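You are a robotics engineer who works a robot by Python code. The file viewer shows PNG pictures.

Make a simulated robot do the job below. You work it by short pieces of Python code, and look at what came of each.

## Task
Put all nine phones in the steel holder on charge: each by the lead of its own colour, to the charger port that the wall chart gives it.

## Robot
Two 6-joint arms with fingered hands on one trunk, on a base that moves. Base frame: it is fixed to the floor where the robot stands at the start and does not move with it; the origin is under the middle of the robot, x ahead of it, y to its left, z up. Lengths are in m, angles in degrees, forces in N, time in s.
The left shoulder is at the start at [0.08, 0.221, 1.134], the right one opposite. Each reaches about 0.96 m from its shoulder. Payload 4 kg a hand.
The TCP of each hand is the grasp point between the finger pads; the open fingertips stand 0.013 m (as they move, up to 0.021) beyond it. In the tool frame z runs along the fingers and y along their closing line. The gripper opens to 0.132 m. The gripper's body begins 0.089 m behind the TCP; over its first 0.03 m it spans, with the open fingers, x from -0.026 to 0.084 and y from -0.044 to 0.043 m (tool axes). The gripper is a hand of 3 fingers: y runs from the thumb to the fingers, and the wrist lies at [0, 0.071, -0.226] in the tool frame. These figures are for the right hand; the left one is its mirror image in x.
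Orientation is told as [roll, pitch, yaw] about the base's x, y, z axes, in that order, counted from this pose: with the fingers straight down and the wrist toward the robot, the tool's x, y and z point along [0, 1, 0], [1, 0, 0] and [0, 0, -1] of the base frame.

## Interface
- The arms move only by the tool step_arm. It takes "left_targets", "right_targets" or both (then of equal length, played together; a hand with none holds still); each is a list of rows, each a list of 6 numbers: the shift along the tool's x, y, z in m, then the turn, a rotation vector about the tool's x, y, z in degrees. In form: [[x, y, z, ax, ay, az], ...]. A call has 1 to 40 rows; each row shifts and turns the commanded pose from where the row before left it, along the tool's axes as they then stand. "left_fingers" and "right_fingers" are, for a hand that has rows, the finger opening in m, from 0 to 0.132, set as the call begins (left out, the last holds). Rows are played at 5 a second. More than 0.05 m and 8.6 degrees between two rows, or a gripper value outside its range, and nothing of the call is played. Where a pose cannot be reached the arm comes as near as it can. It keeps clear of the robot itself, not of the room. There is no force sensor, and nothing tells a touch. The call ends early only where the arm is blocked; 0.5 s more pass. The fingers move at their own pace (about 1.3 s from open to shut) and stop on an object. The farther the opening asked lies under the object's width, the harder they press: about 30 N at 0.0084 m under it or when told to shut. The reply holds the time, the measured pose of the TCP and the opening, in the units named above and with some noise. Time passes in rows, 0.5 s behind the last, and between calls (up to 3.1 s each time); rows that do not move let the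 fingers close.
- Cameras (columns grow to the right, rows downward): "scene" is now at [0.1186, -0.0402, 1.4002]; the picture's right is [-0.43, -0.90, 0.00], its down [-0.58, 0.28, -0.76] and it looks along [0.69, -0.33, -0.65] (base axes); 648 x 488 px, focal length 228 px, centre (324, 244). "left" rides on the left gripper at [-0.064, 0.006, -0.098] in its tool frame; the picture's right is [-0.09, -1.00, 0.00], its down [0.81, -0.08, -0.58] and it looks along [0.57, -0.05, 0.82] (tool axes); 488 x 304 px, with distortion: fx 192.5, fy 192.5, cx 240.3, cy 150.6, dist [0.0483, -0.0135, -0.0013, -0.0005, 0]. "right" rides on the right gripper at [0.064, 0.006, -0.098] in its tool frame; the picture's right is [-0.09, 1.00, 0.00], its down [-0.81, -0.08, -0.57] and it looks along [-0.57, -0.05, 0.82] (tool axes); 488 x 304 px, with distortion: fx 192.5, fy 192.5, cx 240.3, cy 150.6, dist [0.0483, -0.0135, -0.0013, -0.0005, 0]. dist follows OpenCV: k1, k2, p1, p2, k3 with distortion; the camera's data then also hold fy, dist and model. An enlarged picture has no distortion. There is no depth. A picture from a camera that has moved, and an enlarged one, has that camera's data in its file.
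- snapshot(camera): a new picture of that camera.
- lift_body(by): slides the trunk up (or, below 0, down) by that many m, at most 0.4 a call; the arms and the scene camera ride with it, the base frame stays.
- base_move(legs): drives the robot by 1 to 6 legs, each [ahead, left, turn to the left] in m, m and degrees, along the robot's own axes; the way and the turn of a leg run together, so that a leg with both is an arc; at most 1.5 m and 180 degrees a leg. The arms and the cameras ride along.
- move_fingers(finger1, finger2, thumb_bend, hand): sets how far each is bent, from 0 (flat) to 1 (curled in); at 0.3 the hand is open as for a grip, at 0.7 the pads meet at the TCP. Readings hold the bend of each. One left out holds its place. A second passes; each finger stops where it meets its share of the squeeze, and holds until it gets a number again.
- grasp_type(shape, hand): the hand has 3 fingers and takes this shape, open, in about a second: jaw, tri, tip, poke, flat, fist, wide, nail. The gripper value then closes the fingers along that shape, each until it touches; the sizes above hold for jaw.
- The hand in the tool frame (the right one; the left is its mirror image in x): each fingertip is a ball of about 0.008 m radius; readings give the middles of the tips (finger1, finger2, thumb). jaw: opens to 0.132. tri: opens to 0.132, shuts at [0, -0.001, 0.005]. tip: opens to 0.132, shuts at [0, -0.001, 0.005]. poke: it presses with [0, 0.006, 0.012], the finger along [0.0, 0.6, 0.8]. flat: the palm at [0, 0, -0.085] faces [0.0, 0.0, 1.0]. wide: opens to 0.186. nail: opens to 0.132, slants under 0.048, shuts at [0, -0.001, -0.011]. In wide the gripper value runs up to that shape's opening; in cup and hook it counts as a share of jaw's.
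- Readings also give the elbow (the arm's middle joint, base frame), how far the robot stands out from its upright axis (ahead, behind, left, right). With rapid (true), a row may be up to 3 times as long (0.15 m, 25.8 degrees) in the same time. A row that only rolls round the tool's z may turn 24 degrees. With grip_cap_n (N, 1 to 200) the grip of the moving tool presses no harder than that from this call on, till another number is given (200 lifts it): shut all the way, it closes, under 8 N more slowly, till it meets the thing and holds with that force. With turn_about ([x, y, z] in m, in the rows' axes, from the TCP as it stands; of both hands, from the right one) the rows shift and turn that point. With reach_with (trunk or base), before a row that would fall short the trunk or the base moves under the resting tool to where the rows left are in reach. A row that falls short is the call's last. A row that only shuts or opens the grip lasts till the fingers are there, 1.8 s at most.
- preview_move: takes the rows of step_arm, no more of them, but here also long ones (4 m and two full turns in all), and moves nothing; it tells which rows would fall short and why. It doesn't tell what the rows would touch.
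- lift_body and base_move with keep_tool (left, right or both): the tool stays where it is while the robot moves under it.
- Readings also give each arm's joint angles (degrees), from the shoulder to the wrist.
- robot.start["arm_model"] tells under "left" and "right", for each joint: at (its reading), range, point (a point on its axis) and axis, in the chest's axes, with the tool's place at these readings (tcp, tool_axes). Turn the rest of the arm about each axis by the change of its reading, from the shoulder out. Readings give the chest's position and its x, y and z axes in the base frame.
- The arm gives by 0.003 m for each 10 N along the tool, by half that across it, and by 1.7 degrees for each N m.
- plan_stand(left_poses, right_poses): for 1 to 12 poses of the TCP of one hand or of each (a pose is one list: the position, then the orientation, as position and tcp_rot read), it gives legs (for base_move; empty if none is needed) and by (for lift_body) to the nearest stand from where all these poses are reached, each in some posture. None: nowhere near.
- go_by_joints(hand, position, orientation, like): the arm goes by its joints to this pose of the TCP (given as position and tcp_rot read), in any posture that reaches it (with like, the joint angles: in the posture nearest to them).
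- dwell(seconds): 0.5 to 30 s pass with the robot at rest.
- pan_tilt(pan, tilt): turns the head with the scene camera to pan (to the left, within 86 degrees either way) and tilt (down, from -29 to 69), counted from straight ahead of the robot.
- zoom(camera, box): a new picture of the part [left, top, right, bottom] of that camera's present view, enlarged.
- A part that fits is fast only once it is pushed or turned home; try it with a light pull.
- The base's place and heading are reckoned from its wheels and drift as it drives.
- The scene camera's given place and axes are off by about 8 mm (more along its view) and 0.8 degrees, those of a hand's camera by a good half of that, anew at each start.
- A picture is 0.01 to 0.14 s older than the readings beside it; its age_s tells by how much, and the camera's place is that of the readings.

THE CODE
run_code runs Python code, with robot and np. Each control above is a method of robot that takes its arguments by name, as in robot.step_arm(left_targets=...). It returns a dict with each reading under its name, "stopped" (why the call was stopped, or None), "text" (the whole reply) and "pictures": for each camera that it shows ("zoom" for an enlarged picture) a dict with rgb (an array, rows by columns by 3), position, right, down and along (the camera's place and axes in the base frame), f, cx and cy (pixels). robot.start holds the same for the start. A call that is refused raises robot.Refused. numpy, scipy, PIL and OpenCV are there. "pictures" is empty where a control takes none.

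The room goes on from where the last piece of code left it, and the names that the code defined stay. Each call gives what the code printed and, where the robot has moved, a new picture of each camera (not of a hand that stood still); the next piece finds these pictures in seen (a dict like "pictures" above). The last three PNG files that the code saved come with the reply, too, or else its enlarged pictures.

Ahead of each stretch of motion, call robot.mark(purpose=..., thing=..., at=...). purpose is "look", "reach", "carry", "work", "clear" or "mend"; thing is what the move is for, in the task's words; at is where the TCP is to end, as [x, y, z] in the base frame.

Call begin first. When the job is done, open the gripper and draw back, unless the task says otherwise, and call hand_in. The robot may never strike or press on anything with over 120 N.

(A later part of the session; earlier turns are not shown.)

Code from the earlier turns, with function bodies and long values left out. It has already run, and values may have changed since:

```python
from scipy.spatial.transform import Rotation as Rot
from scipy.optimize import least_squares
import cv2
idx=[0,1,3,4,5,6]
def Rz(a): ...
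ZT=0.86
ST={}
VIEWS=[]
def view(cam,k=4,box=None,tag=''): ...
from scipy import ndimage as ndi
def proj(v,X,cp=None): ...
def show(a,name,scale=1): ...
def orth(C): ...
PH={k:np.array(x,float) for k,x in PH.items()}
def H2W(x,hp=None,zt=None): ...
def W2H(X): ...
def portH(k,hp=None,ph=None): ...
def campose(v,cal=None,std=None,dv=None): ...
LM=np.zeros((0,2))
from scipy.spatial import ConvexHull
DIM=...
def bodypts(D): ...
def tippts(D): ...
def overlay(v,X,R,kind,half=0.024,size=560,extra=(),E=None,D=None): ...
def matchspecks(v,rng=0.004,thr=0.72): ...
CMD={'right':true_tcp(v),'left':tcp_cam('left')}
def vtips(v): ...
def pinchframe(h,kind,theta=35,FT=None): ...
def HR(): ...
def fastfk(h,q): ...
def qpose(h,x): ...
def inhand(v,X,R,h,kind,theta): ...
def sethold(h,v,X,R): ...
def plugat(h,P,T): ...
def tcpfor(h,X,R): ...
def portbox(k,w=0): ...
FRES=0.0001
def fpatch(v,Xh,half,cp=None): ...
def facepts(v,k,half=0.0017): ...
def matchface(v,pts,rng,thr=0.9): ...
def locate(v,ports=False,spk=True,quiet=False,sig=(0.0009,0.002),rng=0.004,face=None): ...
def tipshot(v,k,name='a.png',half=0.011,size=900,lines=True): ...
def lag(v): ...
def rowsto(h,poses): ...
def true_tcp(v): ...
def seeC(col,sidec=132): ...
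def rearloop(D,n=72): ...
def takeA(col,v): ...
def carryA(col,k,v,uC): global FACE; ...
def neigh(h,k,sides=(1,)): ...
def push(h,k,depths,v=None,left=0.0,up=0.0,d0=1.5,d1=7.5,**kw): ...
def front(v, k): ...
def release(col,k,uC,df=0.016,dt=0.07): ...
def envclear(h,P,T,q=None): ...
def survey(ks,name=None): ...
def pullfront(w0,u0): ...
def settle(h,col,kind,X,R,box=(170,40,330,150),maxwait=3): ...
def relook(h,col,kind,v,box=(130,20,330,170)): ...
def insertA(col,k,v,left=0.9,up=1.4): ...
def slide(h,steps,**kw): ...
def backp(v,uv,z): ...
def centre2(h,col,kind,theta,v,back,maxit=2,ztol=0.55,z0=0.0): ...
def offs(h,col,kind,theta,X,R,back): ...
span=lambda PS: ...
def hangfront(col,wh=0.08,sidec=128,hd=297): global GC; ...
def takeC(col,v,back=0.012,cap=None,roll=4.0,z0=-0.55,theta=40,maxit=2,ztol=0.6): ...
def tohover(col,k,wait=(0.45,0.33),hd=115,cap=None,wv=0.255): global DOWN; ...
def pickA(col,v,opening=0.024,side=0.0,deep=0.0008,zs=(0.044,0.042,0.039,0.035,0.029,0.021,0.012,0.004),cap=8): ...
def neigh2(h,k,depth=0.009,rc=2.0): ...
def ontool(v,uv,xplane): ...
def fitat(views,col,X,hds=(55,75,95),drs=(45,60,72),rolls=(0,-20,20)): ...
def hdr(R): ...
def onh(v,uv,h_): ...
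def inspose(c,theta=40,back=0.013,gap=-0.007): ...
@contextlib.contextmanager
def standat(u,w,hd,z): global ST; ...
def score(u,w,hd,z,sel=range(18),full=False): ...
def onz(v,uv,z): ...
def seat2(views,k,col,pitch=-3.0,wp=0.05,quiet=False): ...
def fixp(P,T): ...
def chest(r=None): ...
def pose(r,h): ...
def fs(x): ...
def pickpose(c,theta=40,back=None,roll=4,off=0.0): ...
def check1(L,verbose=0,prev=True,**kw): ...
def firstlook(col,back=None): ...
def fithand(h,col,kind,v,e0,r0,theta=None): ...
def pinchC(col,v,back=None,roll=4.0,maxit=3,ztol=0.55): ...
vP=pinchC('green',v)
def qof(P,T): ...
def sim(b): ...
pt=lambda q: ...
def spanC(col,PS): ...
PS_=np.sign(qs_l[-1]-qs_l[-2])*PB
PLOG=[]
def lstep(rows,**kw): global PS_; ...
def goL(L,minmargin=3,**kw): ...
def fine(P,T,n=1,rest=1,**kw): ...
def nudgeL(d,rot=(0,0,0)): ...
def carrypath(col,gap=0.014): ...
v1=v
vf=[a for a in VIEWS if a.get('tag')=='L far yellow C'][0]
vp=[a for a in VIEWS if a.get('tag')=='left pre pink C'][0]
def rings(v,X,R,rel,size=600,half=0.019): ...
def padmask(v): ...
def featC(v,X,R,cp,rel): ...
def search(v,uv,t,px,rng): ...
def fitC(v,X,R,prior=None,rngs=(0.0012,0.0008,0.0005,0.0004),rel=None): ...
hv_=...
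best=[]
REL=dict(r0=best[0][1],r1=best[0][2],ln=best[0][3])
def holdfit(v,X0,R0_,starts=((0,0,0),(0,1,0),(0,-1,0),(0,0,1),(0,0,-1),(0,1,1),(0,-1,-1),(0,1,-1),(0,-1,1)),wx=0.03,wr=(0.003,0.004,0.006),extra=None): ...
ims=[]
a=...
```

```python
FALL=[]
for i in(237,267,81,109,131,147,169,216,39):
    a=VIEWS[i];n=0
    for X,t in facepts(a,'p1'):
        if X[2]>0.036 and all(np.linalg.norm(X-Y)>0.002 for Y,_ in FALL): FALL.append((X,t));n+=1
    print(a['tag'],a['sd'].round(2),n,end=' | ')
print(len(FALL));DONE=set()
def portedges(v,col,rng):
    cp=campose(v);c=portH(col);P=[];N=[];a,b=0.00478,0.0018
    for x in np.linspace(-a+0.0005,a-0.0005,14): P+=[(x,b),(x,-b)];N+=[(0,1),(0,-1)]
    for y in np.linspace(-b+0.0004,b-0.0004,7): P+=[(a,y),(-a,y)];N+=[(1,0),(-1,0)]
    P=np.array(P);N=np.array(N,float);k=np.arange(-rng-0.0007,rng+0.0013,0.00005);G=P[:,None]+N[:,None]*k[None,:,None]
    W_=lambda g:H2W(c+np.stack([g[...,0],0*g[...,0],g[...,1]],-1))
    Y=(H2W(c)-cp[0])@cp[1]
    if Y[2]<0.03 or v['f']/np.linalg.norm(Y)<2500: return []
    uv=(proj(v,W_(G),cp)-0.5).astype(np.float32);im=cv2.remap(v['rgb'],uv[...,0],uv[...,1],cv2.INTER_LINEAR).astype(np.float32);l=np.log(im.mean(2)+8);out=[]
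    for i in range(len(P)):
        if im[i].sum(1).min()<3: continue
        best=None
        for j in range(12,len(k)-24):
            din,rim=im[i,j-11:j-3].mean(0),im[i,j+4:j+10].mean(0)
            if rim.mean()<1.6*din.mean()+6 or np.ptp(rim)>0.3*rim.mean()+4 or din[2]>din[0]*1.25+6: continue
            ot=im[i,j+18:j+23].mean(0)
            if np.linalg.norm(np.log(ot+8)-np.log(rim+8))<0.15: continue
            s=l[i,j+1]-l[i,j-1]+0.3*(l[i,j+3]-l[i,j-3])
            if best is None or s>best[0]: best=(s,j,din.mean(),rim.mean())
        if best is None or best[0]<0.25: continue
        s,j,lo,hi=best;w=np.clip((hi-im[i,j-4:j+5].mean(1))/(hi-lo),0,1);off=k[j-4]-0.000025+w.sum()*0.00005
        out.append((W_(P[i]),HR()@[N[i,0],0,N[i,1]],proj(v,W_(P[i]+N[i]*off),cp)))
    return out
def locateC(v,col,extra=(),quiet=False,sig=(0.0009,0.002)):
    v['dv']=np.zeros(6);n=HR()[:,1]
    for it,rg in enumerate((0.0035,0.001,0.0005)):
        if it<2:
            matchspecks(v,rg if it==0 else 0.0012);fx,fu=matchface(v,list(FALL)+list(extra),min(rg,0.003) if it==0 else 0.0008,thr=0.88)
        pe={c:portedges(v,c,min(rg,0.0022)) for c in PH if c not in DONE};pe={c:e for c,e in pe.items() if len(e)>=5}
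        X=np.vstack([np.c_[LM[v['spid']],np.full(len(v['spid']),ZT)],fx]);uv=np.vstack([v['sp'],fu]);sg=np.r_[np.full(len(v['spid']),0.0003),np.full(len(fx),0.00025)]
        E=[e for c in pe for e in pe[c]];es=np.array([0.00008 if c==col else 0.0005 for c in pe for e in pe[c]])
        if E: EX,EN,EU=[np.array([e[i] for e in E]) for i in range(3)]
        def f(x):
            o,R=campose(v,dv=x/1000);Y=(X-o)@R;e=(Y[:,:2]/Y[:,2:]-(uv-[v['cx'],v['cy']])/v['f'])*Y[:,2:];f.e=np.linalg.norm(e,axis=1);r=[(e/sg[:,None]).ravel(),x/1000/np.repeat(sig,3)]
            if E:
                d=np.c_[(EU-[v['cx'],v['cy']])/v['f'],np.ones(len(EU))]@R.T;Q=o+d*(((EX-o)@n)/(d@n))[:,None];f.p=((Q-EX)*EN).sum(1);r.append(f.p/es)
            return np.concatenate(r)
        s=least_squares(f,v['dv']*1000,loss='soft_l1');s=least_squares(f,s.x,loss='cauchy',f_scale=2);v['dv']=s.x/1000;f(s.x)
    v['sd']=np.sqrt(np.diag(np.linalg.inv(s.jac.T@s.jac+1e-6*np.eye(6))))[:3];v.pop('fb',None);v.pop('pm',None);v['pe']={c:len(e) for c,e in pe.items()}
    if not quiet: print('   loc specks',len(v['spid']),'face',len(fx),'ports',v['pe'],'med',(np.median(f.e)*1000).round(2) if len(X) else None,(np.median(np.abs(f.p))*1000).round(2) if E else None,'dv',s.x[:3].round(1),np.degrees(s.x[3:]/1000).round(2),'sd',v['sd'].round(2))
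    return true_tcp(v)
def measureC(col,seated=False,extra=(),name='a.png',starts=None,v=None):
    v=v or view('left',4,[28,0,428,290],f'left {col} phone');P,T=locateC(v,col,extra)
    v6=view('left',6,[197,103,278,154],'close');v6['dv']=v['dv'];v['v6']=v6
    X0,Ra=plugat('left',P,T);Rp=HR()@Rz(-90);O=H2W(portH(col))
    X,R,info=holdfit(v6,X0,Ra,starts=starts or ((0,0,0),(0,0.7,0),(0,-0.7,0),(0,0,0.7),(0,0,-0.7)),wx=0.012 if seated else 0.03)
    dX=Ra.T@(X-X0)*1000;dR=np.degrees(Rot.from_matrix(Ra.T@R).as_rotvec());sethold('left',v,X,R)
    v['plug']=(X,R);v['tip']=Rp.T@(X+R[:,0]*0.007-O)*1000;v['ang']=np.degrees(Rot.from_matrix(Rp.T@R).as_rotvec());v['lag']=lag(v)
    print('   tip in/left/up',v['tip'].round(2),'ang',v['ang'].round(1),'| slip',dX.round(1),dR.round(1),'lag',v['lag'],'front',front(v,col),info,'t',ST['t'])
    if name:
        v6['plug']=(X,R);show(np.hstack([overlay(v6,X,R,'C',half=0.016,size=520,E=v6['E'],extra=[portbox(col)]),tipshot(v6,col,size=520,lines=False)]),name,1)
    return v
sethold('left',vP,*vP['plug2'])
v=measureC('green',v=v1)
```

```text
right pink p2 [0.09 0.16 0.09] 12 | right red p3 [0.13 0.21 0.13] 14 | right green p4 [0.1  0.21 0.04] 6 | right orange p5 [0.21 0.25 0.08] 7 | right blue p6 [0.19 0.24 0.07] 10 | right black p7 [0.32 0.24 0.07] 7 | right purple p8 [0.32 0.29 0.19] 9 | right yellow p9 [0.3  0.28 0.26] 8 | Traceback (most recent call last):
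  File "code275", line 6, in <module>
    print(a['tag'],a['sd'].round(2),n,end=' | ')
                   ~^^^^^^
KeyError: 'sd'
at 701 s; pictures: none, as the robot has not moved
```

```python
FALL=[]
for i in(237,267,81,109,131,147,169,216):
    a=VIEWS[i]
    for X,t in facepts(a,'p1'):
        if X[2]>0.036 and all(np.linalg.norm(X-Y)>0.002 for Y,_ in FALL): FALL.append((X,t))
print(len(FALL));DONE=set()
def portedges(v,col,rng):
    cp=campose(v);c=portH(col);P=[];N=[];a,b=0.00478,0.0018
    for x in np.linspace(-a+0.0005,a-0.0005,14): P+=[(x,b),(x,-b)];N+=[(0,1),(0,-1)]
    for y in np.linspace(-b+0.0004,b-0.0004,7): P+=[(a,y),(-a,y)];N+=[(1,0),(-1,0)]
    P=np.array(P);N=np.array(N,float);k=np.arange(-rng-0.0007,rng+0.0013,0.00005);G=P[:,None]+N[:,None]*k[None,:,None]
    W_=lambda g:H2W(c+np.stack([g[...,0],0*g[...,0],g[...,1]],-1))
    Y=(H2W(c)-cp[0])@cp[1]
    if Y[2]<0.03 or v['f']/np.linalg.norm(Y)<2500: return []
    uv=(proj(v,W_(G),cp)-0.5).astype(np.float32);im=cv2.remap(v['rgb'],uv[...,0],uv[...,1],cv2.INTER_LINEAR).astype(np.float32);l=np.log(im.mean(2)+8);out=[]
    for i in range(len(P)):
        if im[i].sum(1).min()<3: continue
        best=None
        for j in range(12,len(k)-24):
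            din,rim=im[i,j-11:j-3].mean(0),im[i,j+4:j+10].mean(0)
            if rim.mean()<1.6*din.mean()+6 or np.ptp(rim)>0.3*rim.mean()+4 or din[2]>din[0]*1.25+6: continue
            ot=im[i,j+18:j+23].mean(0)
            if np.linalg.norm(np.log(ot+8)-np.log(rim+8))<0.15: continue
            s=l[i,j+1]-l[i,j-1]+0.3*(l[i,j+3]-l[i,j-3])
            if best is None or s>best[0]: best=(s,j,din.mean(),rim.mean())
        if best is None or best[0]<0.25: continue
        s,j,lo,hi=best;w=np.clip((hi-im[i,j-4:j+5].mean(1))/(hi-lo),0,1);off=k[j-4]-0.000025+w.sum()*0.00005
        out.append((W_(P[i]),HR()@[N[i,0],0,N[i,1]],proj(v,W_(P[i]+N[i]*off),cp)))
    return out
def locateC(v,col,extra=(),quiet=False,sig=(0.0009,0.002)):
    v['dv']=np.zeros(6);n=HR()[:,1]
    for it,rg in enumerate((0.0035,0.001,0.0005)):
        if it<2:
            matchspecks(v,rg if it==0 else 0.0012);fx,fu=matchface(v,list(FALL)+list(extra),min(rg,0.003) if it==0 else 0.0008,thr=0.88)
        pe={c:portedges(v,c,min(rg,0.0022)) for c in PH if c not in DONE};pe={c:e for c,e in pe.items() if len(e)>=5}
        X=np.vstack([np.c_[LM[v['spid']],np.full(len(v['spid']),ZT)],fx]);uv=np.vstack([v['sp'],fu]);sg=np.r_[np.full(len(v['spid']),0.0003),np.full(len(fx),0.00025)]
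        E=[e for c in pe for e in pe[c]];es=np.array([0.00008 if c==col else 0.0005 for c in pe for e in pe[c]])
        if E: EX,EN,EU=[np.array([e[i] for e in E]) for i in range(3)]
        def f(x):
            o,R=campose(v,dv=x/1000);Y=(X-o)@R;e=(Y[:,:2]/Y[:,2:]-(uv-[v['cx'],v['cy']])/v['f'])*Y[:,2:];f.e=np.linalg.norm(e,axis=1);r=[(e/sg[:,None]).ravel(),x/1000/np.repeat(sig,3)]
            if E:
                d=np.c_[(EU-[v['cx'],v['cy']])/v['f'],np.ones(len(EU))]@R.T;Q=o+d*(((EX-o)@n)/(d@n))[:,None];f.p=((Q-EX)*EN).sum(1);r.append(f.p/es)
            return np.concatenate(r)
        s=least_squares(f,v['dv']*1000,loss='soft_l1');s=least_squares(f,s.x,loss='cauchy',f_scale=2);v['dv']=s.x/1000;f(s.x)
    v['sd']=np.sqrt(np.diag(np.linalg.inv(s.jac.T@s.jac+1e-6*np.eye(6))))[:3];v.pop('fb',None);v.pop('pm',None);v['pe']={c:len(e) for c,e in pe.items()}
    if not quiet: print('   loc specks',len(v['spid']),'face',len(fx),'ports',v['pe'],'med',(np.median(f.e)*1000).round(2) if len(X) else None,(np.median(np.abs(f.p))*1000).round(2) if E else None,'dv',s.x[:3].round(1),np.degrees(s.x[3:]/1000).round(2),'sd',v['sd'].round(2))
    return true_tcp(v)
def measureC(col,seated=False,extra=(),name='a.png',starts=None,v=None):
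    v=v or view('left',4,[28,0,428,290],f'left {col} phone');P,T=locateC(v,col,extra)
    v6=view('left',6,[197,103,278,154],'close');v6['dv']=v['dv'];v['v6']=v6
    X0,Ra=plugat('left',P,T);Rp=HR()@Rz(-90);O=H2W(portH(col))
    X,R,info=holdfit(v6,X0,Ra,starts=starts or ((0,0,0),(0,0.7,0),(0,-0.7,0),(0,0,0.7),(0,0,-0.7)),wx=0.012 if seated else 0.03)
    dX=Ra.T@(X-X0)*1000;dR=np.degrees(Rot.from_matrix(Ra.T@R).as_rotvec());sethold('left',v,X,R)
    v['plug']=(X,R);v['tip']=Rp.T@(X+R[:,0]*0.007-O)*1000;v['ang']=np.degrees(Rot.from_matrix(Rp.T@R).as_rotvec());v['lag']=lag(v)
    print('   tip in/left/up',v['tip'].round(2),'ang',v['ang'].round(1),'| slip',dX.round(1),dR.round(1),'lag',v['lag'],'front',front(v,col),info,'t',ST['t'])
    if name:
        v6['plug']=(X,R);show(np.hstack([overlay(v6,X,R,'C',half=0.016,size=520,E=v6['E'],extra=[portbox(col)]),tipshot(v6,col,size=520,lines=False)]),name,1)
    return v
sethold('left',vP,*vP['plug2'])
v=measureC('green',v=v1)
```

```text
73
   loc specks 0 face 2 ports {} med 0.2 None dv [2.8 0.4 0.5] [-0.03  0.03  0.04] sd [0.45 0.46 0.69]
   tip in/left/up [-12.79   4.71  -2.06] ang [-1.9 -1.2 -3.6] | slip [0.  0.1 0.3] [-0.8 -0.9  0.2] lag [-0.78 -5.04  2.33] front -6.8 {'vis': 112, 'inl': [41, 14, 12, 14, 6], 'score': 63.1} t 701.1
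at 701 s; pictures: a.png
```

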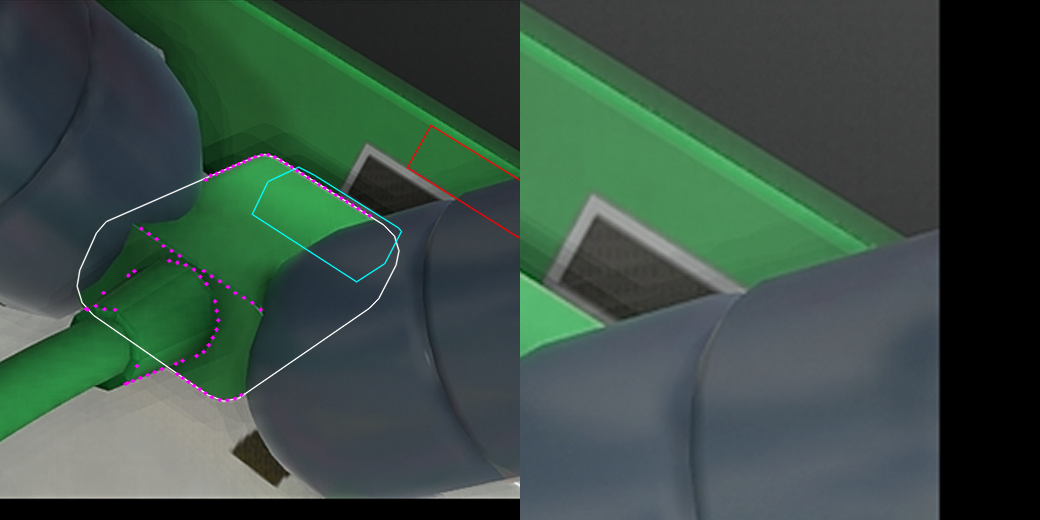

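```python
vs_=[a for a in VIEWS if a.get('cam')=='right' and 'sd' in a and len(a.get('po',{}))>0 and a['stand']==1]
DIG=[];ims=[]
for i in range(1,10):
    c=portH('p%d'%i)+[0,0,0.017];st=[]
    for a in vs_:
        im=fpatch(a,c,0.009).astype(np.float32)
        if (im.sum(2)==0).mean()>0 or ((im[...,2]-im[...,0])>14).mean()>0.015: continue
        g=im.mean(2)
        if g.std()<15 or (g>0.75*np.percentile(g,80)).mean()<0.6: continue
        st.append(g/np.percentile(g,80))
    print(i,len(st),end='; ')
    if st: t=np.median(st,0).astype(np.float32)*180;DIG.append((c,cv2.GaussianBlur(t,(0,0),1.2)));ims.append(t.clip(0,255).astype(np.uint8))
show(np.dstack([np.hstack(ims)]*3),'a.png',1)
print()
for a in [x for x in VIEWS if x.get('cam')=='left' and 'sd' in x and x['sd'].max()<0.3 and len(x['spid'])>4][-12:]:
    if a['stand']!=1: continue
    st=a['st'];c_=np.array(st['chest position']);C_=orth(np.array(st['chest axes']).T);Pq,Tq,_,_=fastfk('left',np.array(st['left_joint angles']));P,T=true_tcp(a)
    print(a['tag'],((P-c_-C_@Pq)*1000).round(1),np.degrees(Rot.from_matrix(T@(C_@Tq).T).as_rotvec()).round(2),'reading',((P-st['left_position'])*1000).round(1))
locate(v1);P,T=true_tcp(v1);Pq,Tq=qpose('left',np.array(ST['left_joint angles'])[idx]);print(((P-Pq)*1000).round(1),np.degrees(Rot.from_matrix(T@Tq.T).as_rotvec()).round(2),((P-pose(ST,'left')[0])*1000).round(1))
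```

```text
1 15; 2 4; 3 11; 4 13; 5 17; 6 4; 7 14; 8 2; 9 13; 
L pre green C [-1.2 -3.  -0.7] [-0.35  0.13 -0.3 ] reading [-1.1 -1.1 -0.1]
L pre orange C [-1.5 -3.  -1. ] [-0.29  0.11 -0.18] reading [-1.3 -2.9  1. ]
L pre blue C [-0.4 -2.7 -1.6] [-0.31  0.09 -0.25] reading [-0.4 -1.4  1.3]
L over black C [-1.5 -1.4 -0.8] [0.11 0.31 0.07] reading [-0.1 -0.2 -0.4]
L pre purple C [-1.3 -2.9 -1.1] [-0.29  0.23 -0.25] reading [-1.  -1.4  1. ]
L pre yellow C [-1.3 -3.  -0.8] [-0.28  0.18 -0.28] reading [-1.5 -2.   1.2]
L pre yellow C [ 0.9 -2.5 -1.4] [-0.35  0.05 -0.17] reading [ 0.3 -0.9  0.1]
L pre pink C [ 0.  -2.5 -0.3] [-0.41  0.16 -0.23] reading [ 0.6 -0.9 -0.1]
L pre red C [-1.2 -4.2 -0.2] [-0.36  0.2  -0.29] reading [-0.1 -0.2 -0.9]
locate L green phone 6 [] 0 med 0.06 dv [-1.29  2.36  0.5 ] [ 0.01 -0.06 -0.03] sd [0.27 0.39 0.36]
[ 2.  -3.4 -0.3] [ 0.04 -0.14  0.1 ] [-0.9 -1.3 -0.1]
at 701 s; pictures: a.png
```

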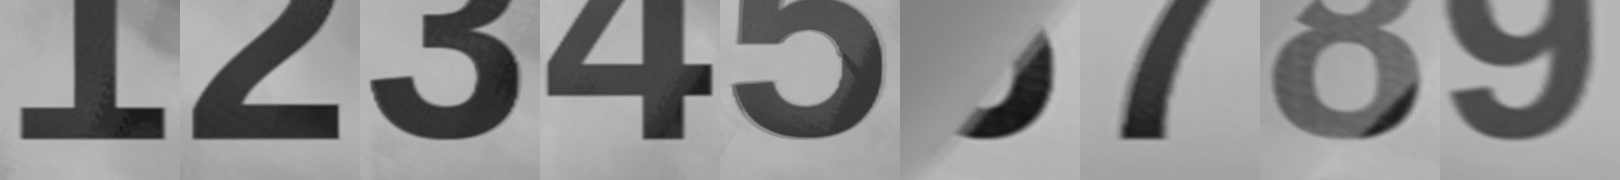

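```python
DIG=[d for i,d in enumerate(DIG) if i!=5]
def locateC(v,col,extra=(),quiet=False,sig=(0.0011,0.002),dv0=None):
    v['dv']=np.zeros(6) if dv0 is None else dv0.copy();n=HR()[:,1]
    for it in range(4):
        if it in(0,2):
            matchspecks(v,0.004 if it==0 else 0.0012);fx,fu=matchface(v,DIG,0.004 if it==0 else 0.001,thr=0.82);nd=len(fx)
            if it==2 and len(extra): a,b=matchface(v,extra,0.001,thr=0.9);fx,fu=np.vstack([fx,a]),np.vstack([fu,b])
        pe={} if it==0 else {c:portedges(v,c,(0,0.0018,0.0008,0.0004)[it]) for c in PH if c not in DONE};pe={c:e for c,e in pe.items() if len(e)>=5}
        X=np.vstack([np.c_[LM[v['spid']],np.full(len(v['spid']),ZT)],fx]);uv=np.vstack([v['sp'],fu]);sg=np.r_[np.full(len(v['spid']),0.0003),np.full(nd,0.0002),np.full(len(fx)-nd,0.00015)]
        E=[e for c in pe for e in pe[c]];es=np.array([0.00012 if c==col else 0.0005 for c in pe for e in pe[c]])
        if E: EX,EN,EU=[np.array([e[i] for e in E]) for i in range(3)]
        def f(x):
            o,R=campose(v,dv=x/1000);Y=(X-o)@R;e=(Y[:,:2]/Y[:,2:]-(uv-[v['cx'],v['cy']])/v['f'])*Y[:,2:];f.e=np.linalg.norm(e,axis=1);r=[(e/sg[:,None]).ravel(),x/1000/np.repeat(sig,3)]
            if E:
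                d=np.c_[(EU-[v['cx'],v['cy']])/v['f'],np.ones(len(EU))]@R.T;Q=o+d*(((EX-o)@n)/(d@n))[:,None];f.p=((Q-EX)*EN).sum(1);r.append(f.p/es)
            return np.concatenate(r)
        s=least_squares(f,v['dv']*1000,loss='soft_l1');s=least_squares(f,s.x,loss='cauchy',f_scale=2);v['dv']=s.x/1000;f(s.x)
    v['sd']=np.sqrt(np.diag(np.linalg.inv(s.jac.T@s.jac+1e-6*np.eye(6))))[:3];v.pop('fb',None);v.pop('pm',None);v['pe']={c:len(e) for c,e in pe.items()}
    if not quiet: print('   loc specks',len(v['spid']),'digits',nd,'extra',len(fx)-nd,'ports',v['pe'],'med',(np.median(f.e)*1000).round(2) if len(X) else None,(np.median(np.abs(f.p))*1000).round(2) if E else None,'dv',s.x[:3].round(1),np.degrees(s.x[3:]/1000).round(2),'sd',v['sd'].round(2))
    return true_tcp(v)
v=measureC('green',v=v1)
vr=view('right',6,(215,70,300,150),'side');locate(vr,quiet=True);show(overlay(vr,*v['plug'],'C',half=0.04,size=600,extra=[portbox('green')]),'b.png',1)
```

```text
loc specks 6 digits 3 extra 0 ports {'green': 21, 'white': 42} med 0.1 0.02 dv [-1.6  2.6  0.3] [ 0.07 -0.02 -0.03] sd [0.14 0.22 0.13]
   tip in/left/up [-10.89   2.03   1.69] ang [-2.1 -1.2 -3.6] | slip [-0.1 -0.   0. ] [-0.1  0.  -0. ] lag [-2.76 -2.4  -1.38] front -2.33 {'vis': 112, 'inl': [43, 14, 12, 14, 6], 'score': 64.0} t 701.1
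at 701 s; pictures: a.png, b.png
```

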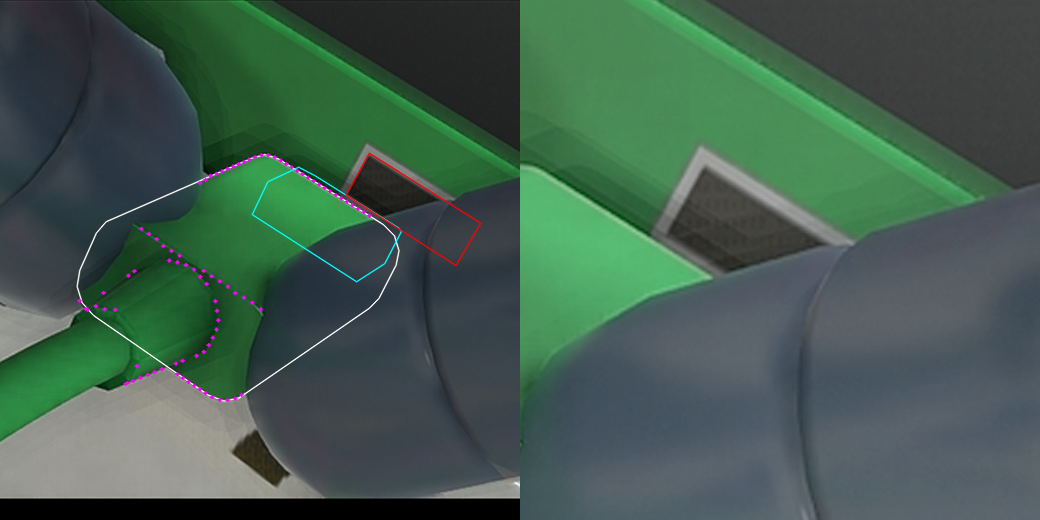

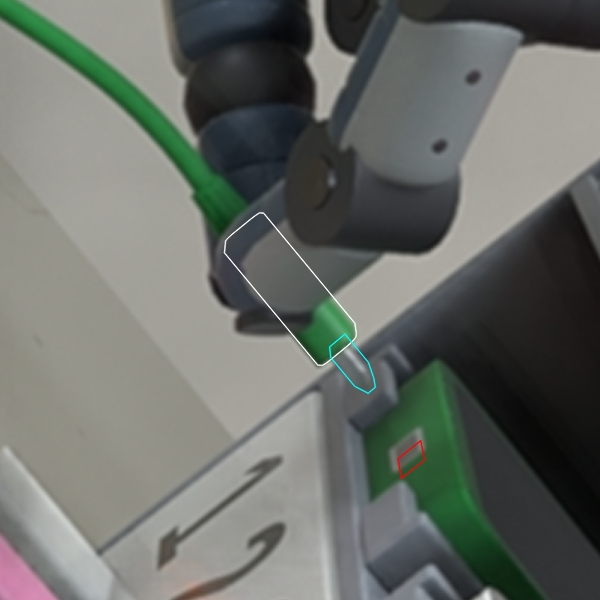

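```python
def poseC(col,d,left=0.0,up=0.0):
    Rp=HR()@Rz(-90);return tcpfor('left',H2W(portH(col))+Rp@[d/1000-0.007,left/1000,up/1000],Rp)
def aimC(col,v,d=-2.2,n=3):
    CMD['left']=true_tcp(v);fine(*poseC(col,d),n=n);return measureC(col)
def sideview(col,v,name='b.png'):
    P,T=pose(ST,'right');o=P+T@[0.064,0.006,-0.098];d=T.T@(H2W(portH(col)+[0,0.01,0])-o);cam=np.array([[-0.09,1,0],[-0.81,-0.08,-0.57],[-0.57,-0.05,0.82]])@d;c=np.array([240.3,150.6])+192.5*cam[:2]/cam[2]
    vr=view('right',8,(c[0]-30,c[1]-19,c[0]+30,c[1]+19),'side');show(vr['rgb'][::-1,::-1],name,1.6);return vr
v=aimC('green',v);vr=sideview('green',v)
```

```text
loc specks 7 digits 3 extra 0 ports {'green': 25, 'white': 25} med 0.04 0.03 dv [0.3 1.6 0.7] [ 0.03 -0.05  0.04] sd [0.13 0.19 0.15]
   tip in/left/up [-2.82 -1.67 -0.57] ang [ 0.1  0.  -0.1] | slip [0. 0. 0.] [ 0.2 -0.1  0. ] lag [0.64 1.64 0.57] front -1.52 {'vis': 111, 'inl': [41, 13, 17, 14, 7], 'score': 64.3} t 702.1
at 702 s; pictures: scene, left, a.png, b.png
```

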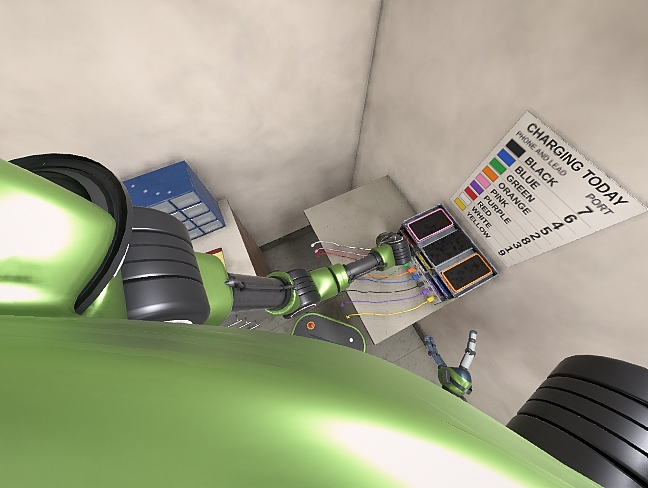

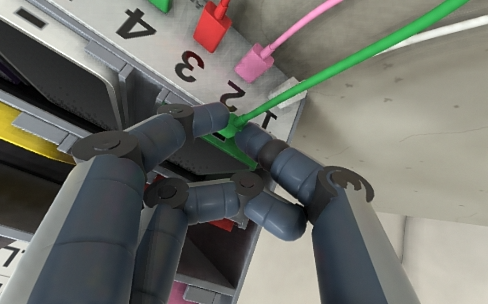

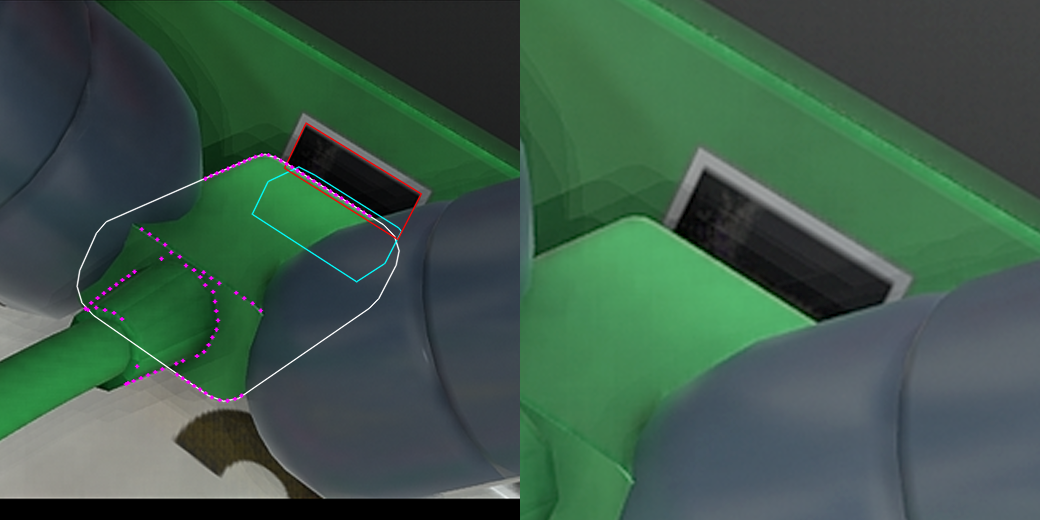

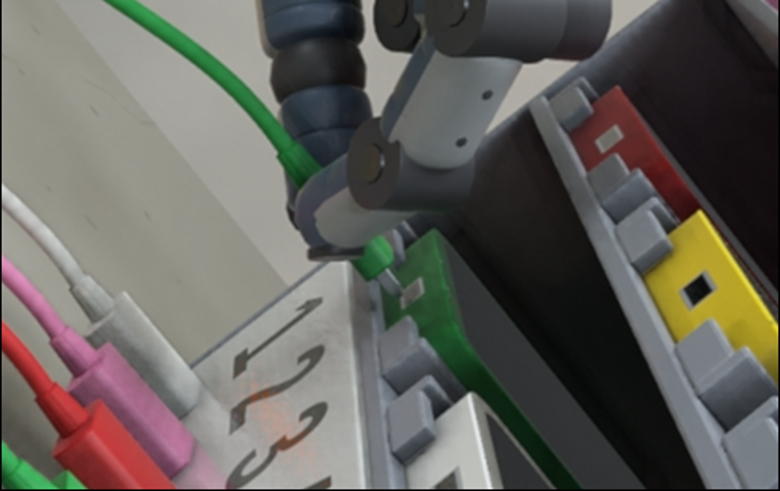

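```python
for e in PLOG: print(e['n'],'cmd',e['dq'].round(2),'\n   s0',e['s0'].round(2),'s1',e['s1'].round(2),'\n   pred',(e['dq']-e['s1']+e['s0']).round(2),'\n   read',e['dr'].round(2))
q=qof(*CMD['left']);Rp=HR()@Rz(-90)
tipf=lambda q:(lambda X,R:(X+R[:,0]*0.007)@Rp*1000)(*plugat('left',*qpose('left',q)))
J=np.array([(tipf(q+0.5*np.eye(6)[j])-tipf(q-0.5*np.eye(6)[j])) for j in range(6)]).T;print(J.round(1))
e=PLOG[-1];print('pred',J@(e['dq']-e['s1']+e['s0']),'raw',J@e['dq'],'read',J@e['dr'])
```

```text
30 cmd [-51.3   19.09   1.72 -81.32  18.44 -68.03] 
   s0 [ 0.09 -0.09  0.09 -0.09 -0.09 -0.09] s1 [ 0.09  0.09 -0.09  0.09  0.09 -0.09] 
   pred [-51.3   18.91   1.9  -81.5   18.26 -68.03] 
   read [-51.5  19.2   1.8 -80.7  18.5 -68.8]
4 cmd [-2.5   2.73 -3.87 -3.55 -3.64  5.67] 
   s0 [ 0.09  0.09 -0.09  0.09  0.09 -0.09] s1 [-0.09  0.09 -0.09 -0.09 -0.09  0.09] 
   pred [-2.32  2.73 -3.87 -3.37 -3.46  5.49] 
   read [-2.5  2.6 -3.7 -3.4 -3.5  5.6]
[[-1.  11.1  5.  -0.1  3.4  1.2]
 [10.6  0.1  0.  -3.2 -1.6  1.1]
 [ 0.  10.6  8.2 -0.9  1.8  1.1]]
pred [ 8.4586 -2.0732 -0.1083] raw [ 8.2592 -2.9195 -0.0803] read [ 8.0729 -3.7467  0.0056]
at 702 s; pictures: none, as the robot has not moved
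```

```python
PB=np.full(6,0.045);PS_=np.clip(PS_,-PB,PB)
def pushC(col,v,depths,left=0.0,up=0.0,d0=1.5,d1=7.5,rest=1):
    CMD['left']=true_tcp(v);f=lambda d:np.clip((d-d0)/(d1-d0),0,1)
    ps=[poseC(col,d,left*f(d),up*f(d)) for d in depths];q0=qof(*CMD['left']);dq=qof(*ps[0])-q0;s1=np.where(np.abs(dq)>0.03,np.sign(dq)*PB,PS_)
    rows,_=rowsto('left',[qpose('left',qof(*p)+s1-PS_) for p in ps]);lstep(rows+[[0]*6]*rest);CMD['left']=ps[-1]
def slideL(steps,rest=0):
    Rp=HR()@Rz(-90);T=CMD['left'][1];lstep([np.r_[T.T@Rp@np.array(d,float)/1000,0,0,0] for d in steps]+[np.zeros(6)]*rest);print('slide',np.round(np.sum(steps,0),1))
def nearpts(v,col,half=0.0017):
    """corner templates of the holder's front round the port, for when the port is covered"""
    c=portH(col)*[1,0,1];im=fpatch(v,c,0.062);g=im.mean(2).astype(np.float32);n=im.shape[0];P,T=true_tcp(v);cp=campose(v);out=[]
    pp=cv2.goodFeaturesToTrack(cv2.GaussianBlur(g,(0,0),2),150,0.02,30,blockSize=15)
    sp=[(a,0.0125) for a in np.vstack([np.linspace(p,q,8) for p,q in (((-0.012,0.016,0.004),(-0.012,0.033,-0.012)),((-0.012,0.033,-0.012),(-0.012,0.044,-0.044)),((-0.012,0.044,-0.044),(-0.012,0.032,-0.095)),((0,-0.006,0.003),(0,-0.019,-0.014)),((0,-0.019,-0.014),(0,-0.042,-0.044)),((0,-0.042,-0.044),(0,-0.03,-0.095)),((0.012,-0.022,-0.043),(0.012,-0.003,-0.03)),((0.012,-0.003,-0.03),(0.012,0.03,-0.04)),((0.012,0.03,-0.04),(0.012,0.03,-0.095)))])]
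    SX=np.array([P+T@a for a,r in sp]);X0,Ra=v['plug'];SX=np.vstack([SX,[X0-Ra[:,0]*s for s in np.arange(0,0.07,0.005)]])
    for x,y in ([] if pp is None else pp[:,0]):
        X=c+[n*FRES/2-(x+0.5)*FRES,0,n*FRES/2-(y+0.5)*FRES];d=H2W(X)-cp[0];d/=np.linalg.norm(d)
        if np.linalg.norm(np.cross(SX-cp[0],d),axis=1).min()<0.016: continue
        dz=(X[2]-0.0789+0.012)%0.046
        if not(dz<0.017 or 0.036<X[2]<0.07) or abs(X[0])>0.163: continue
        t=fpatch(v,X,half).astype(np.float32)
        if (t.sum(2)==0).any() or t.mean(2).std()<7: continue
        out.append((X,cv2.GaussianBlur(t.mean(2),(0,0),1.2)))
    return out
col='green';NP=nearpts(v,col);print(len(NP))
robot.mark(purpose='work',thing='green lead, phone-end plug into the green phone',at=poseC(col,7)[0].round(3).tolist())
pushC(col,v,[-2.2,-1.5,-0.3,1.2,2.8])
v=measureC(col,seated=True,extra=NP);vr=sideview(col,v)
```

```text
23
   loc specks 7 digits 2 extra 22 ports {'green': 13, 'white': 17} med 0.04 0.02 dv [-1.4  1.3 -0. ] [-0.08 -0.09 -0.01] sd [0.18 0.17 0.14]
   tip in/left/up [ 0.82 -0.71  0.6 ] ang [-0.3 -1.2 -0.6] | slip [-0.6  0.1  0.4] [-0.4 -1.1 -0.7] lag [ 1.36  0.73 -0.09] front 0.97 {'vis': 116, 'inl': [42, 16, 17, 12, 8], 'score': 67.7} t 703.3
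at 703 s; pictures: scene, left, a.png, b.png
```

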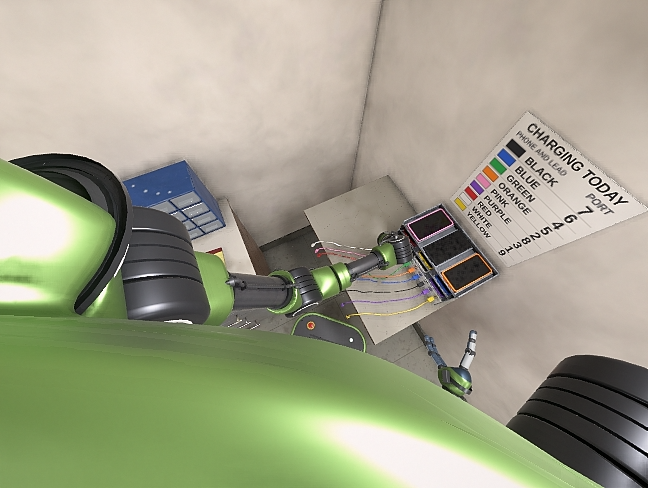

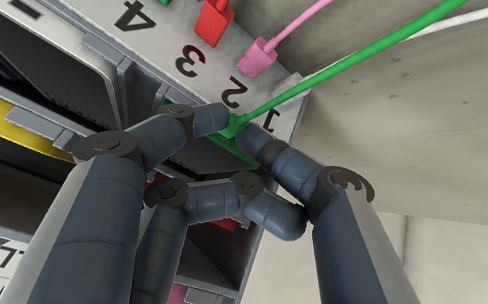

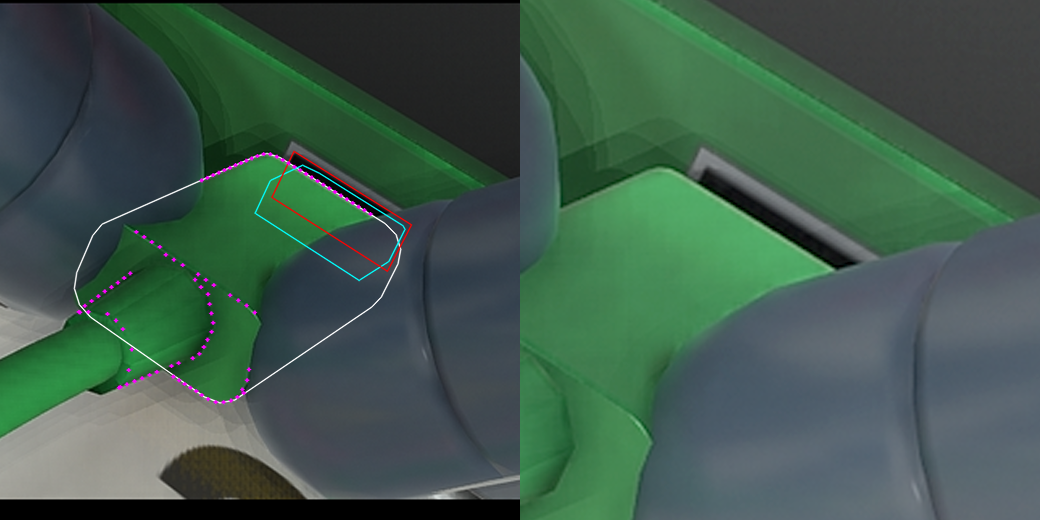

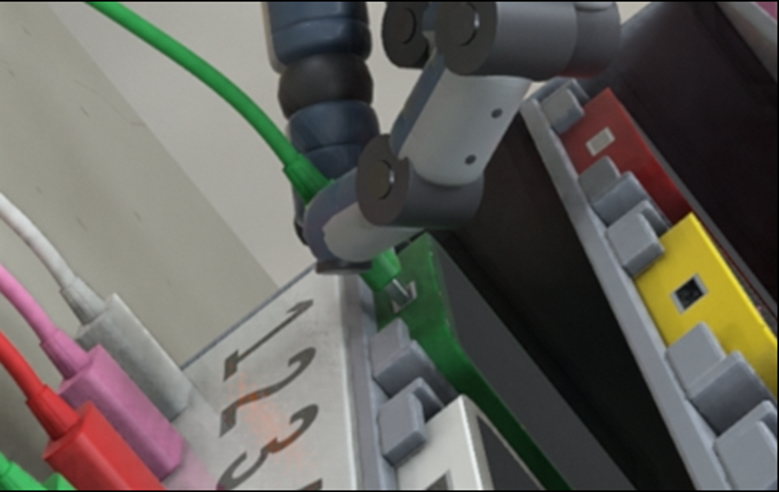

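```python
slideL([(0.6,0.4,-0.3),(1.2,0.2,-0.1),(1.4,0,0)],rest=1)
v=measureC(col,seated=True,extra=NP);vr=sideview(col,v)
```

```text
slide [ 3.2  0.6 -0.4]
   loc specks 7 digits 2 extra 23 ports {'green': 11, 'white': 15} med 0.06 0.03 dv [-0.6  2.4  0.3] [-0.03 -0.1  -0.11] sd [0.18 0.17 0.14]
   tip in/left/up [ 1.18 -0.71  0.68] ang [-1.6 -1.5 -2.9] | slip [-0.7 -0.3  0.2] [-1.4 -0.4 -2.2] lag [ 3.42  0.72 -0.34] front 1.13 {'vis': 119, 'inl': [41, 17, 17, 15, 5], 'score': 66.9} t 704.2
at 704 s; pictures: scene, a.png, b.png
```

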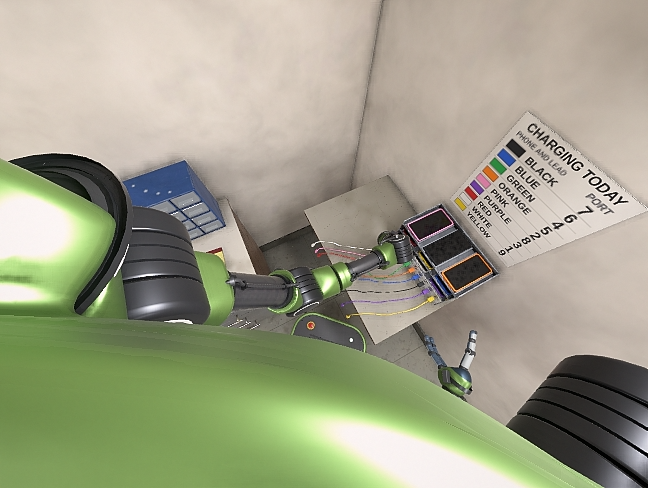

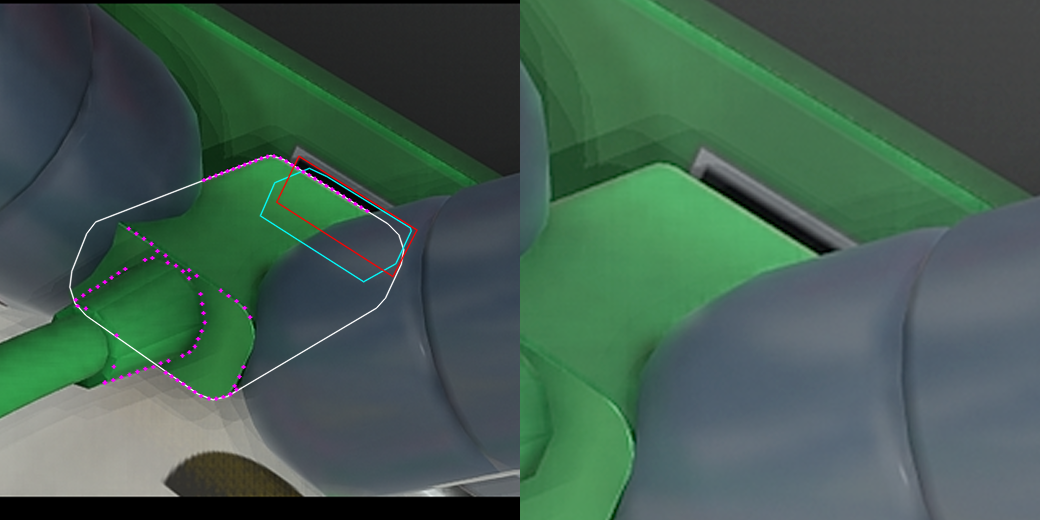

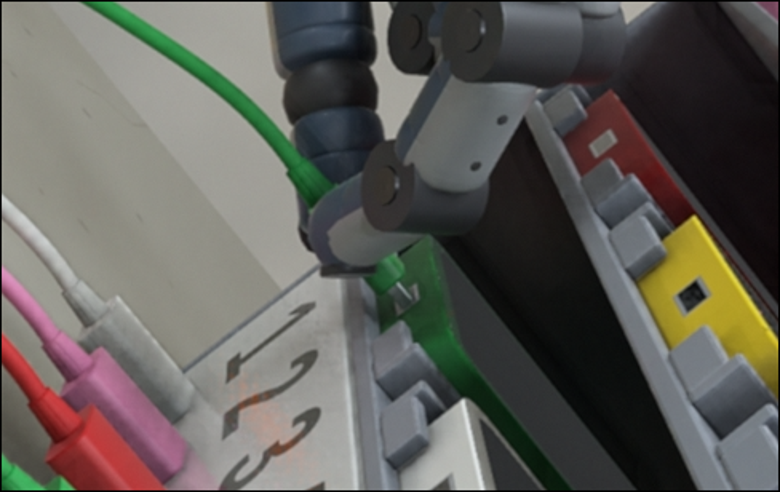

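```python
def sidefit(col,v,vr=None,name='b.png',half=0.012):
    if vr is None: vr=sideview(col,v,name)
    vr['dv']=np.zeros(6);c=H2W(portH(col));cp=campose(vr);return vr
vrs=[a for a in VIEWS if a.get('tag')=='side'][-3:]
vw=view('right',6,(215,50,330,160),'sidewide');locateC(vw,'yellow',sig=(0.002,0.003))
ims=[]
for a in vrs: print(a['position'].round(4),a['st']['t'])
X,R=v['plug'];c3=H2W(portH(col)+[0,0.003,0])
def crop(a,cp,c3,half,size,polys):
    c=proj(a,c3,cp);px=a['f']/((c3-cp[0])@cp[1][:,2]);s=size/(2*half*px);up=proj(a,c3+[0,0,0.001],cp)-c;th=np.arctan2(up[0],-up[1]);Rm=np.array([[np.cos(th),np.sin(th)],[-np.sin(th),np.cos(th)]])*s
    M=np.c_[Rm,size/2-0.5-Rm@(c-0.5)];im=cv2.warpAffine(a['rgb'],M,(size,size),flags=cv2.INTER_CUBIC);im=(255*(im/255.)**0.65).astype(np.uint8)
    for pts,cl in polys:
        uv=(proj(a,np.array(pts),cp)-c)@Rm.T+size/2-0.5;cv2.polylines(im,[np.round(uv[ConvexHull(uv).vertices]*8).astype(np.int32)],True,cl,1,cv2.LINE_AA,3)
    return im
cp=campose(vw);D=DIM['C']
show(np.hstack([crop(vw,cp,c3,0.012,620,[]),crop(vw,cp,c3,0.012,620,[(portbox(col),(255,0,0)),(X+bodypts(D)@R.T,(255,255,255)),(X+tippts(D)@R.T,(0,255,255))])]),'a.png',1);print(W2H(cp[0]))
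```

```text
loc specks 4 digits 6 extra 0 ports {'purple': 26, 'yellow': 23, 'blue': 24} med 0.08 0.12 dv [ 0.2  3.9 -0.8] [ 0.36  0.12 -0.23] sd [0.31 0.35 0.4 ]
[ 0.2949 -0.2523  1.0009] 702.1
[ 0.295  -0.254   1.0005] 703.3
[ 0.2948 -0.2536  1.0006] 704.2
[-0.3582  0.1156  0.1401]
at 704 s; pictures: a.png
```

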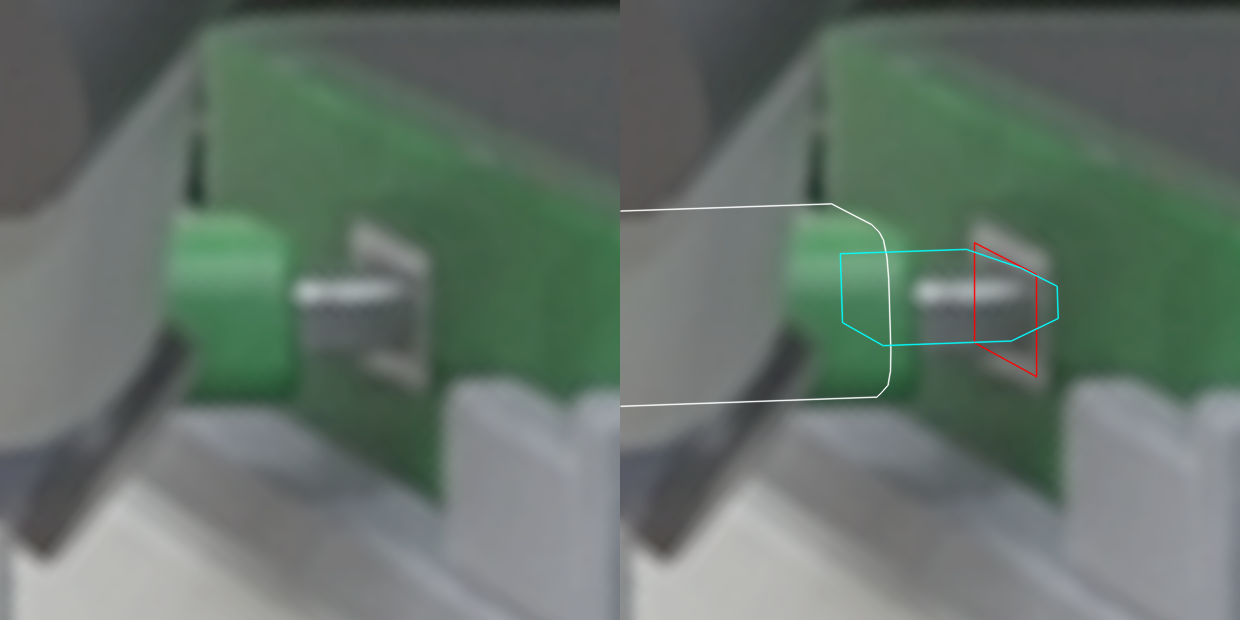

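```python
slideL([(1.0,-0.45,0.25),(1.3,-0.35,0.2),(1.3,0,0)],rest=1)
v=measureC(col,seated=True,extra=NP)
SIDEDV=vw['dv'].copy();SIDECP=campose(vw)
def side(col,v,name='b.png',half=0.014):
    c3=H2W(portH(col)+[0,0.004,0]);d=(c3-SIDECP[0])@SIDECP[1];c=np.array([240.3,150.6])+192.5*d[:2]/d[2]
    a=view('right',6,(c[0]-40,c[1]-25,c[0]+40,c[1]+25),'side');X,R=v['plug'];D=DIM['C']
    show(np.hstack([crop(a,SIDECP,c3,half,520,[]),crop(a,SIDECP,c3,half,520,[(portbox(col),(255,0,0)),(X+bodypts(D)@R.T,(255,255,255))])]),name,1);return a
a=side(col,v)
```

```text
slide [ 3.6 -0.8  0.4]
   loc specks 7 digits 2 extra 23 ports {'green': 6, 'white': 13} med 0.08 0.08 dv [-1.1  0.7  0.9] [-0.09 -0.08 -0.13] sd [0.22 0.21 0.17]
   tip in/left/up [ 2.45 -0.67  0.53] ang [-2.1 -1.4 -2.7] | slip [-0.6  0.4 -0. ] [-0.5 -0.1  0.2] lag [5.11 0.36 0.19] front 1.49 {'vis': 119, 'inl': [41, 21, 17, 15, 7], 'score': 68.3} t 705.2
at 705 s; pictures: scene, a.png, b.png
```

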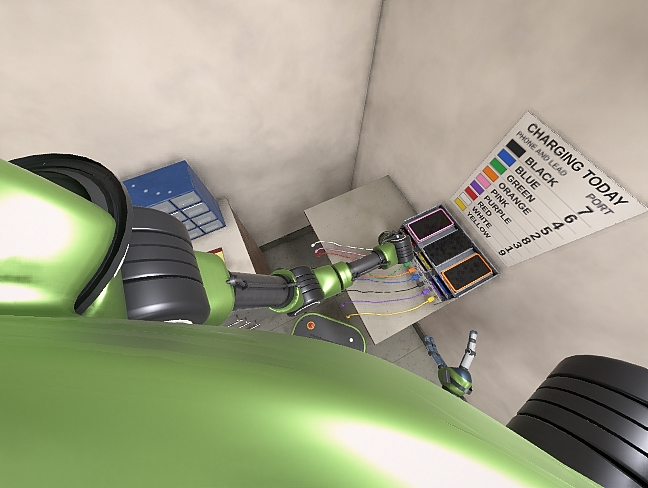

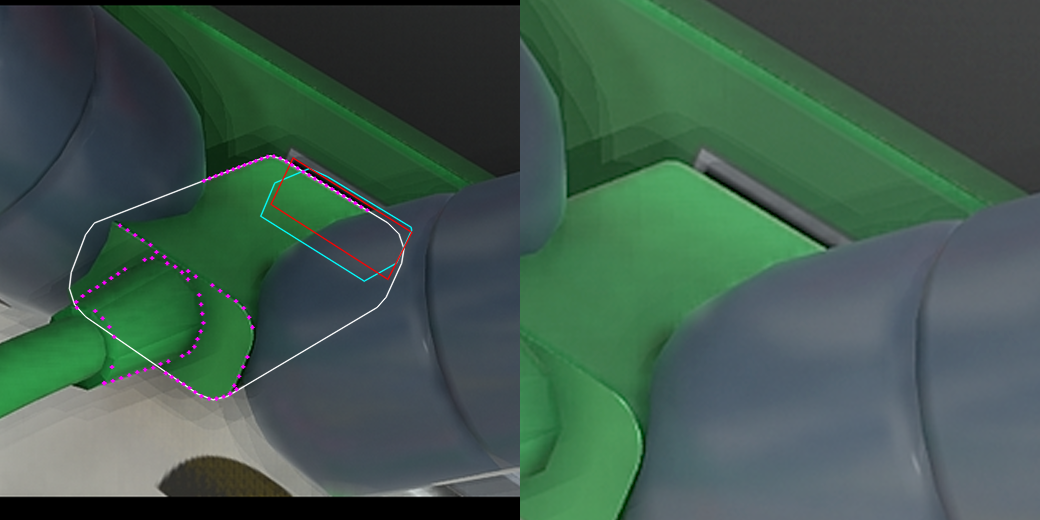

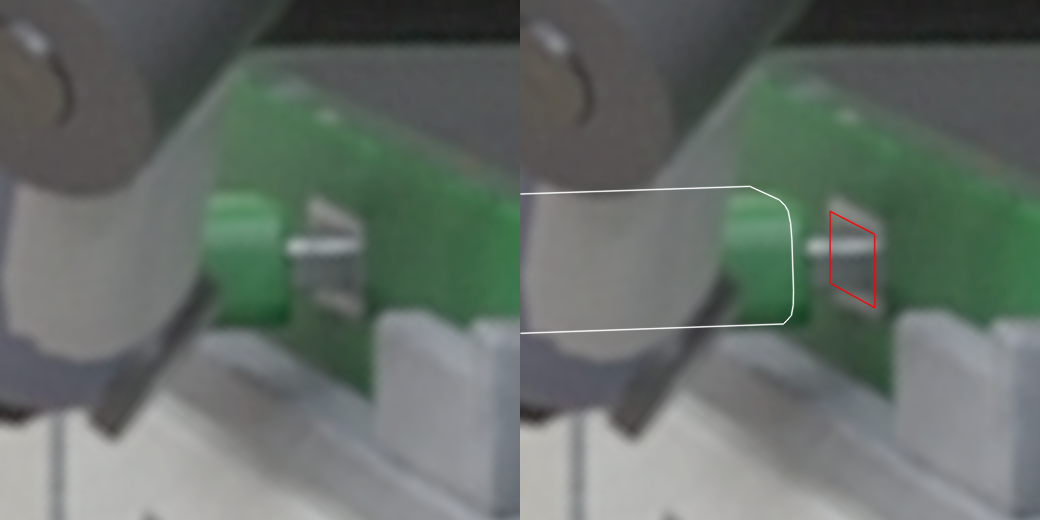

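```python
slideL([(1.3,-0.4,0.2),(1.4,-0.3,0.15),(1.4,0,0)],rest=1)
v=measureC(col,seated=True,extra=NP);a=side(col,v)
```

```text
slide [ 4.1 -0.7  0.4]
   loc specks 7 digits 2 extra 23 ports {'white': 14} med 0.04 0.04 dv [-1.3  2.6  0.5] [ 0.01 -0.05 -0.04] sd [0.19 0.21 0.16]
   tip in/left/up [ 2.93 -0.59  0.57] ang [-2.7 -0.6 -2.3] | slip [-1.5  0.8 -0. ] [-0.6  0.6  0.5] lag [7.27 0.5  0.28] front 1.81 {'vis': 125, 'inl': [40, 23, 16, 14, 8], 'score': 67.3} t 706.2
at 706 s; pictures: scene, a.png, b.png
```

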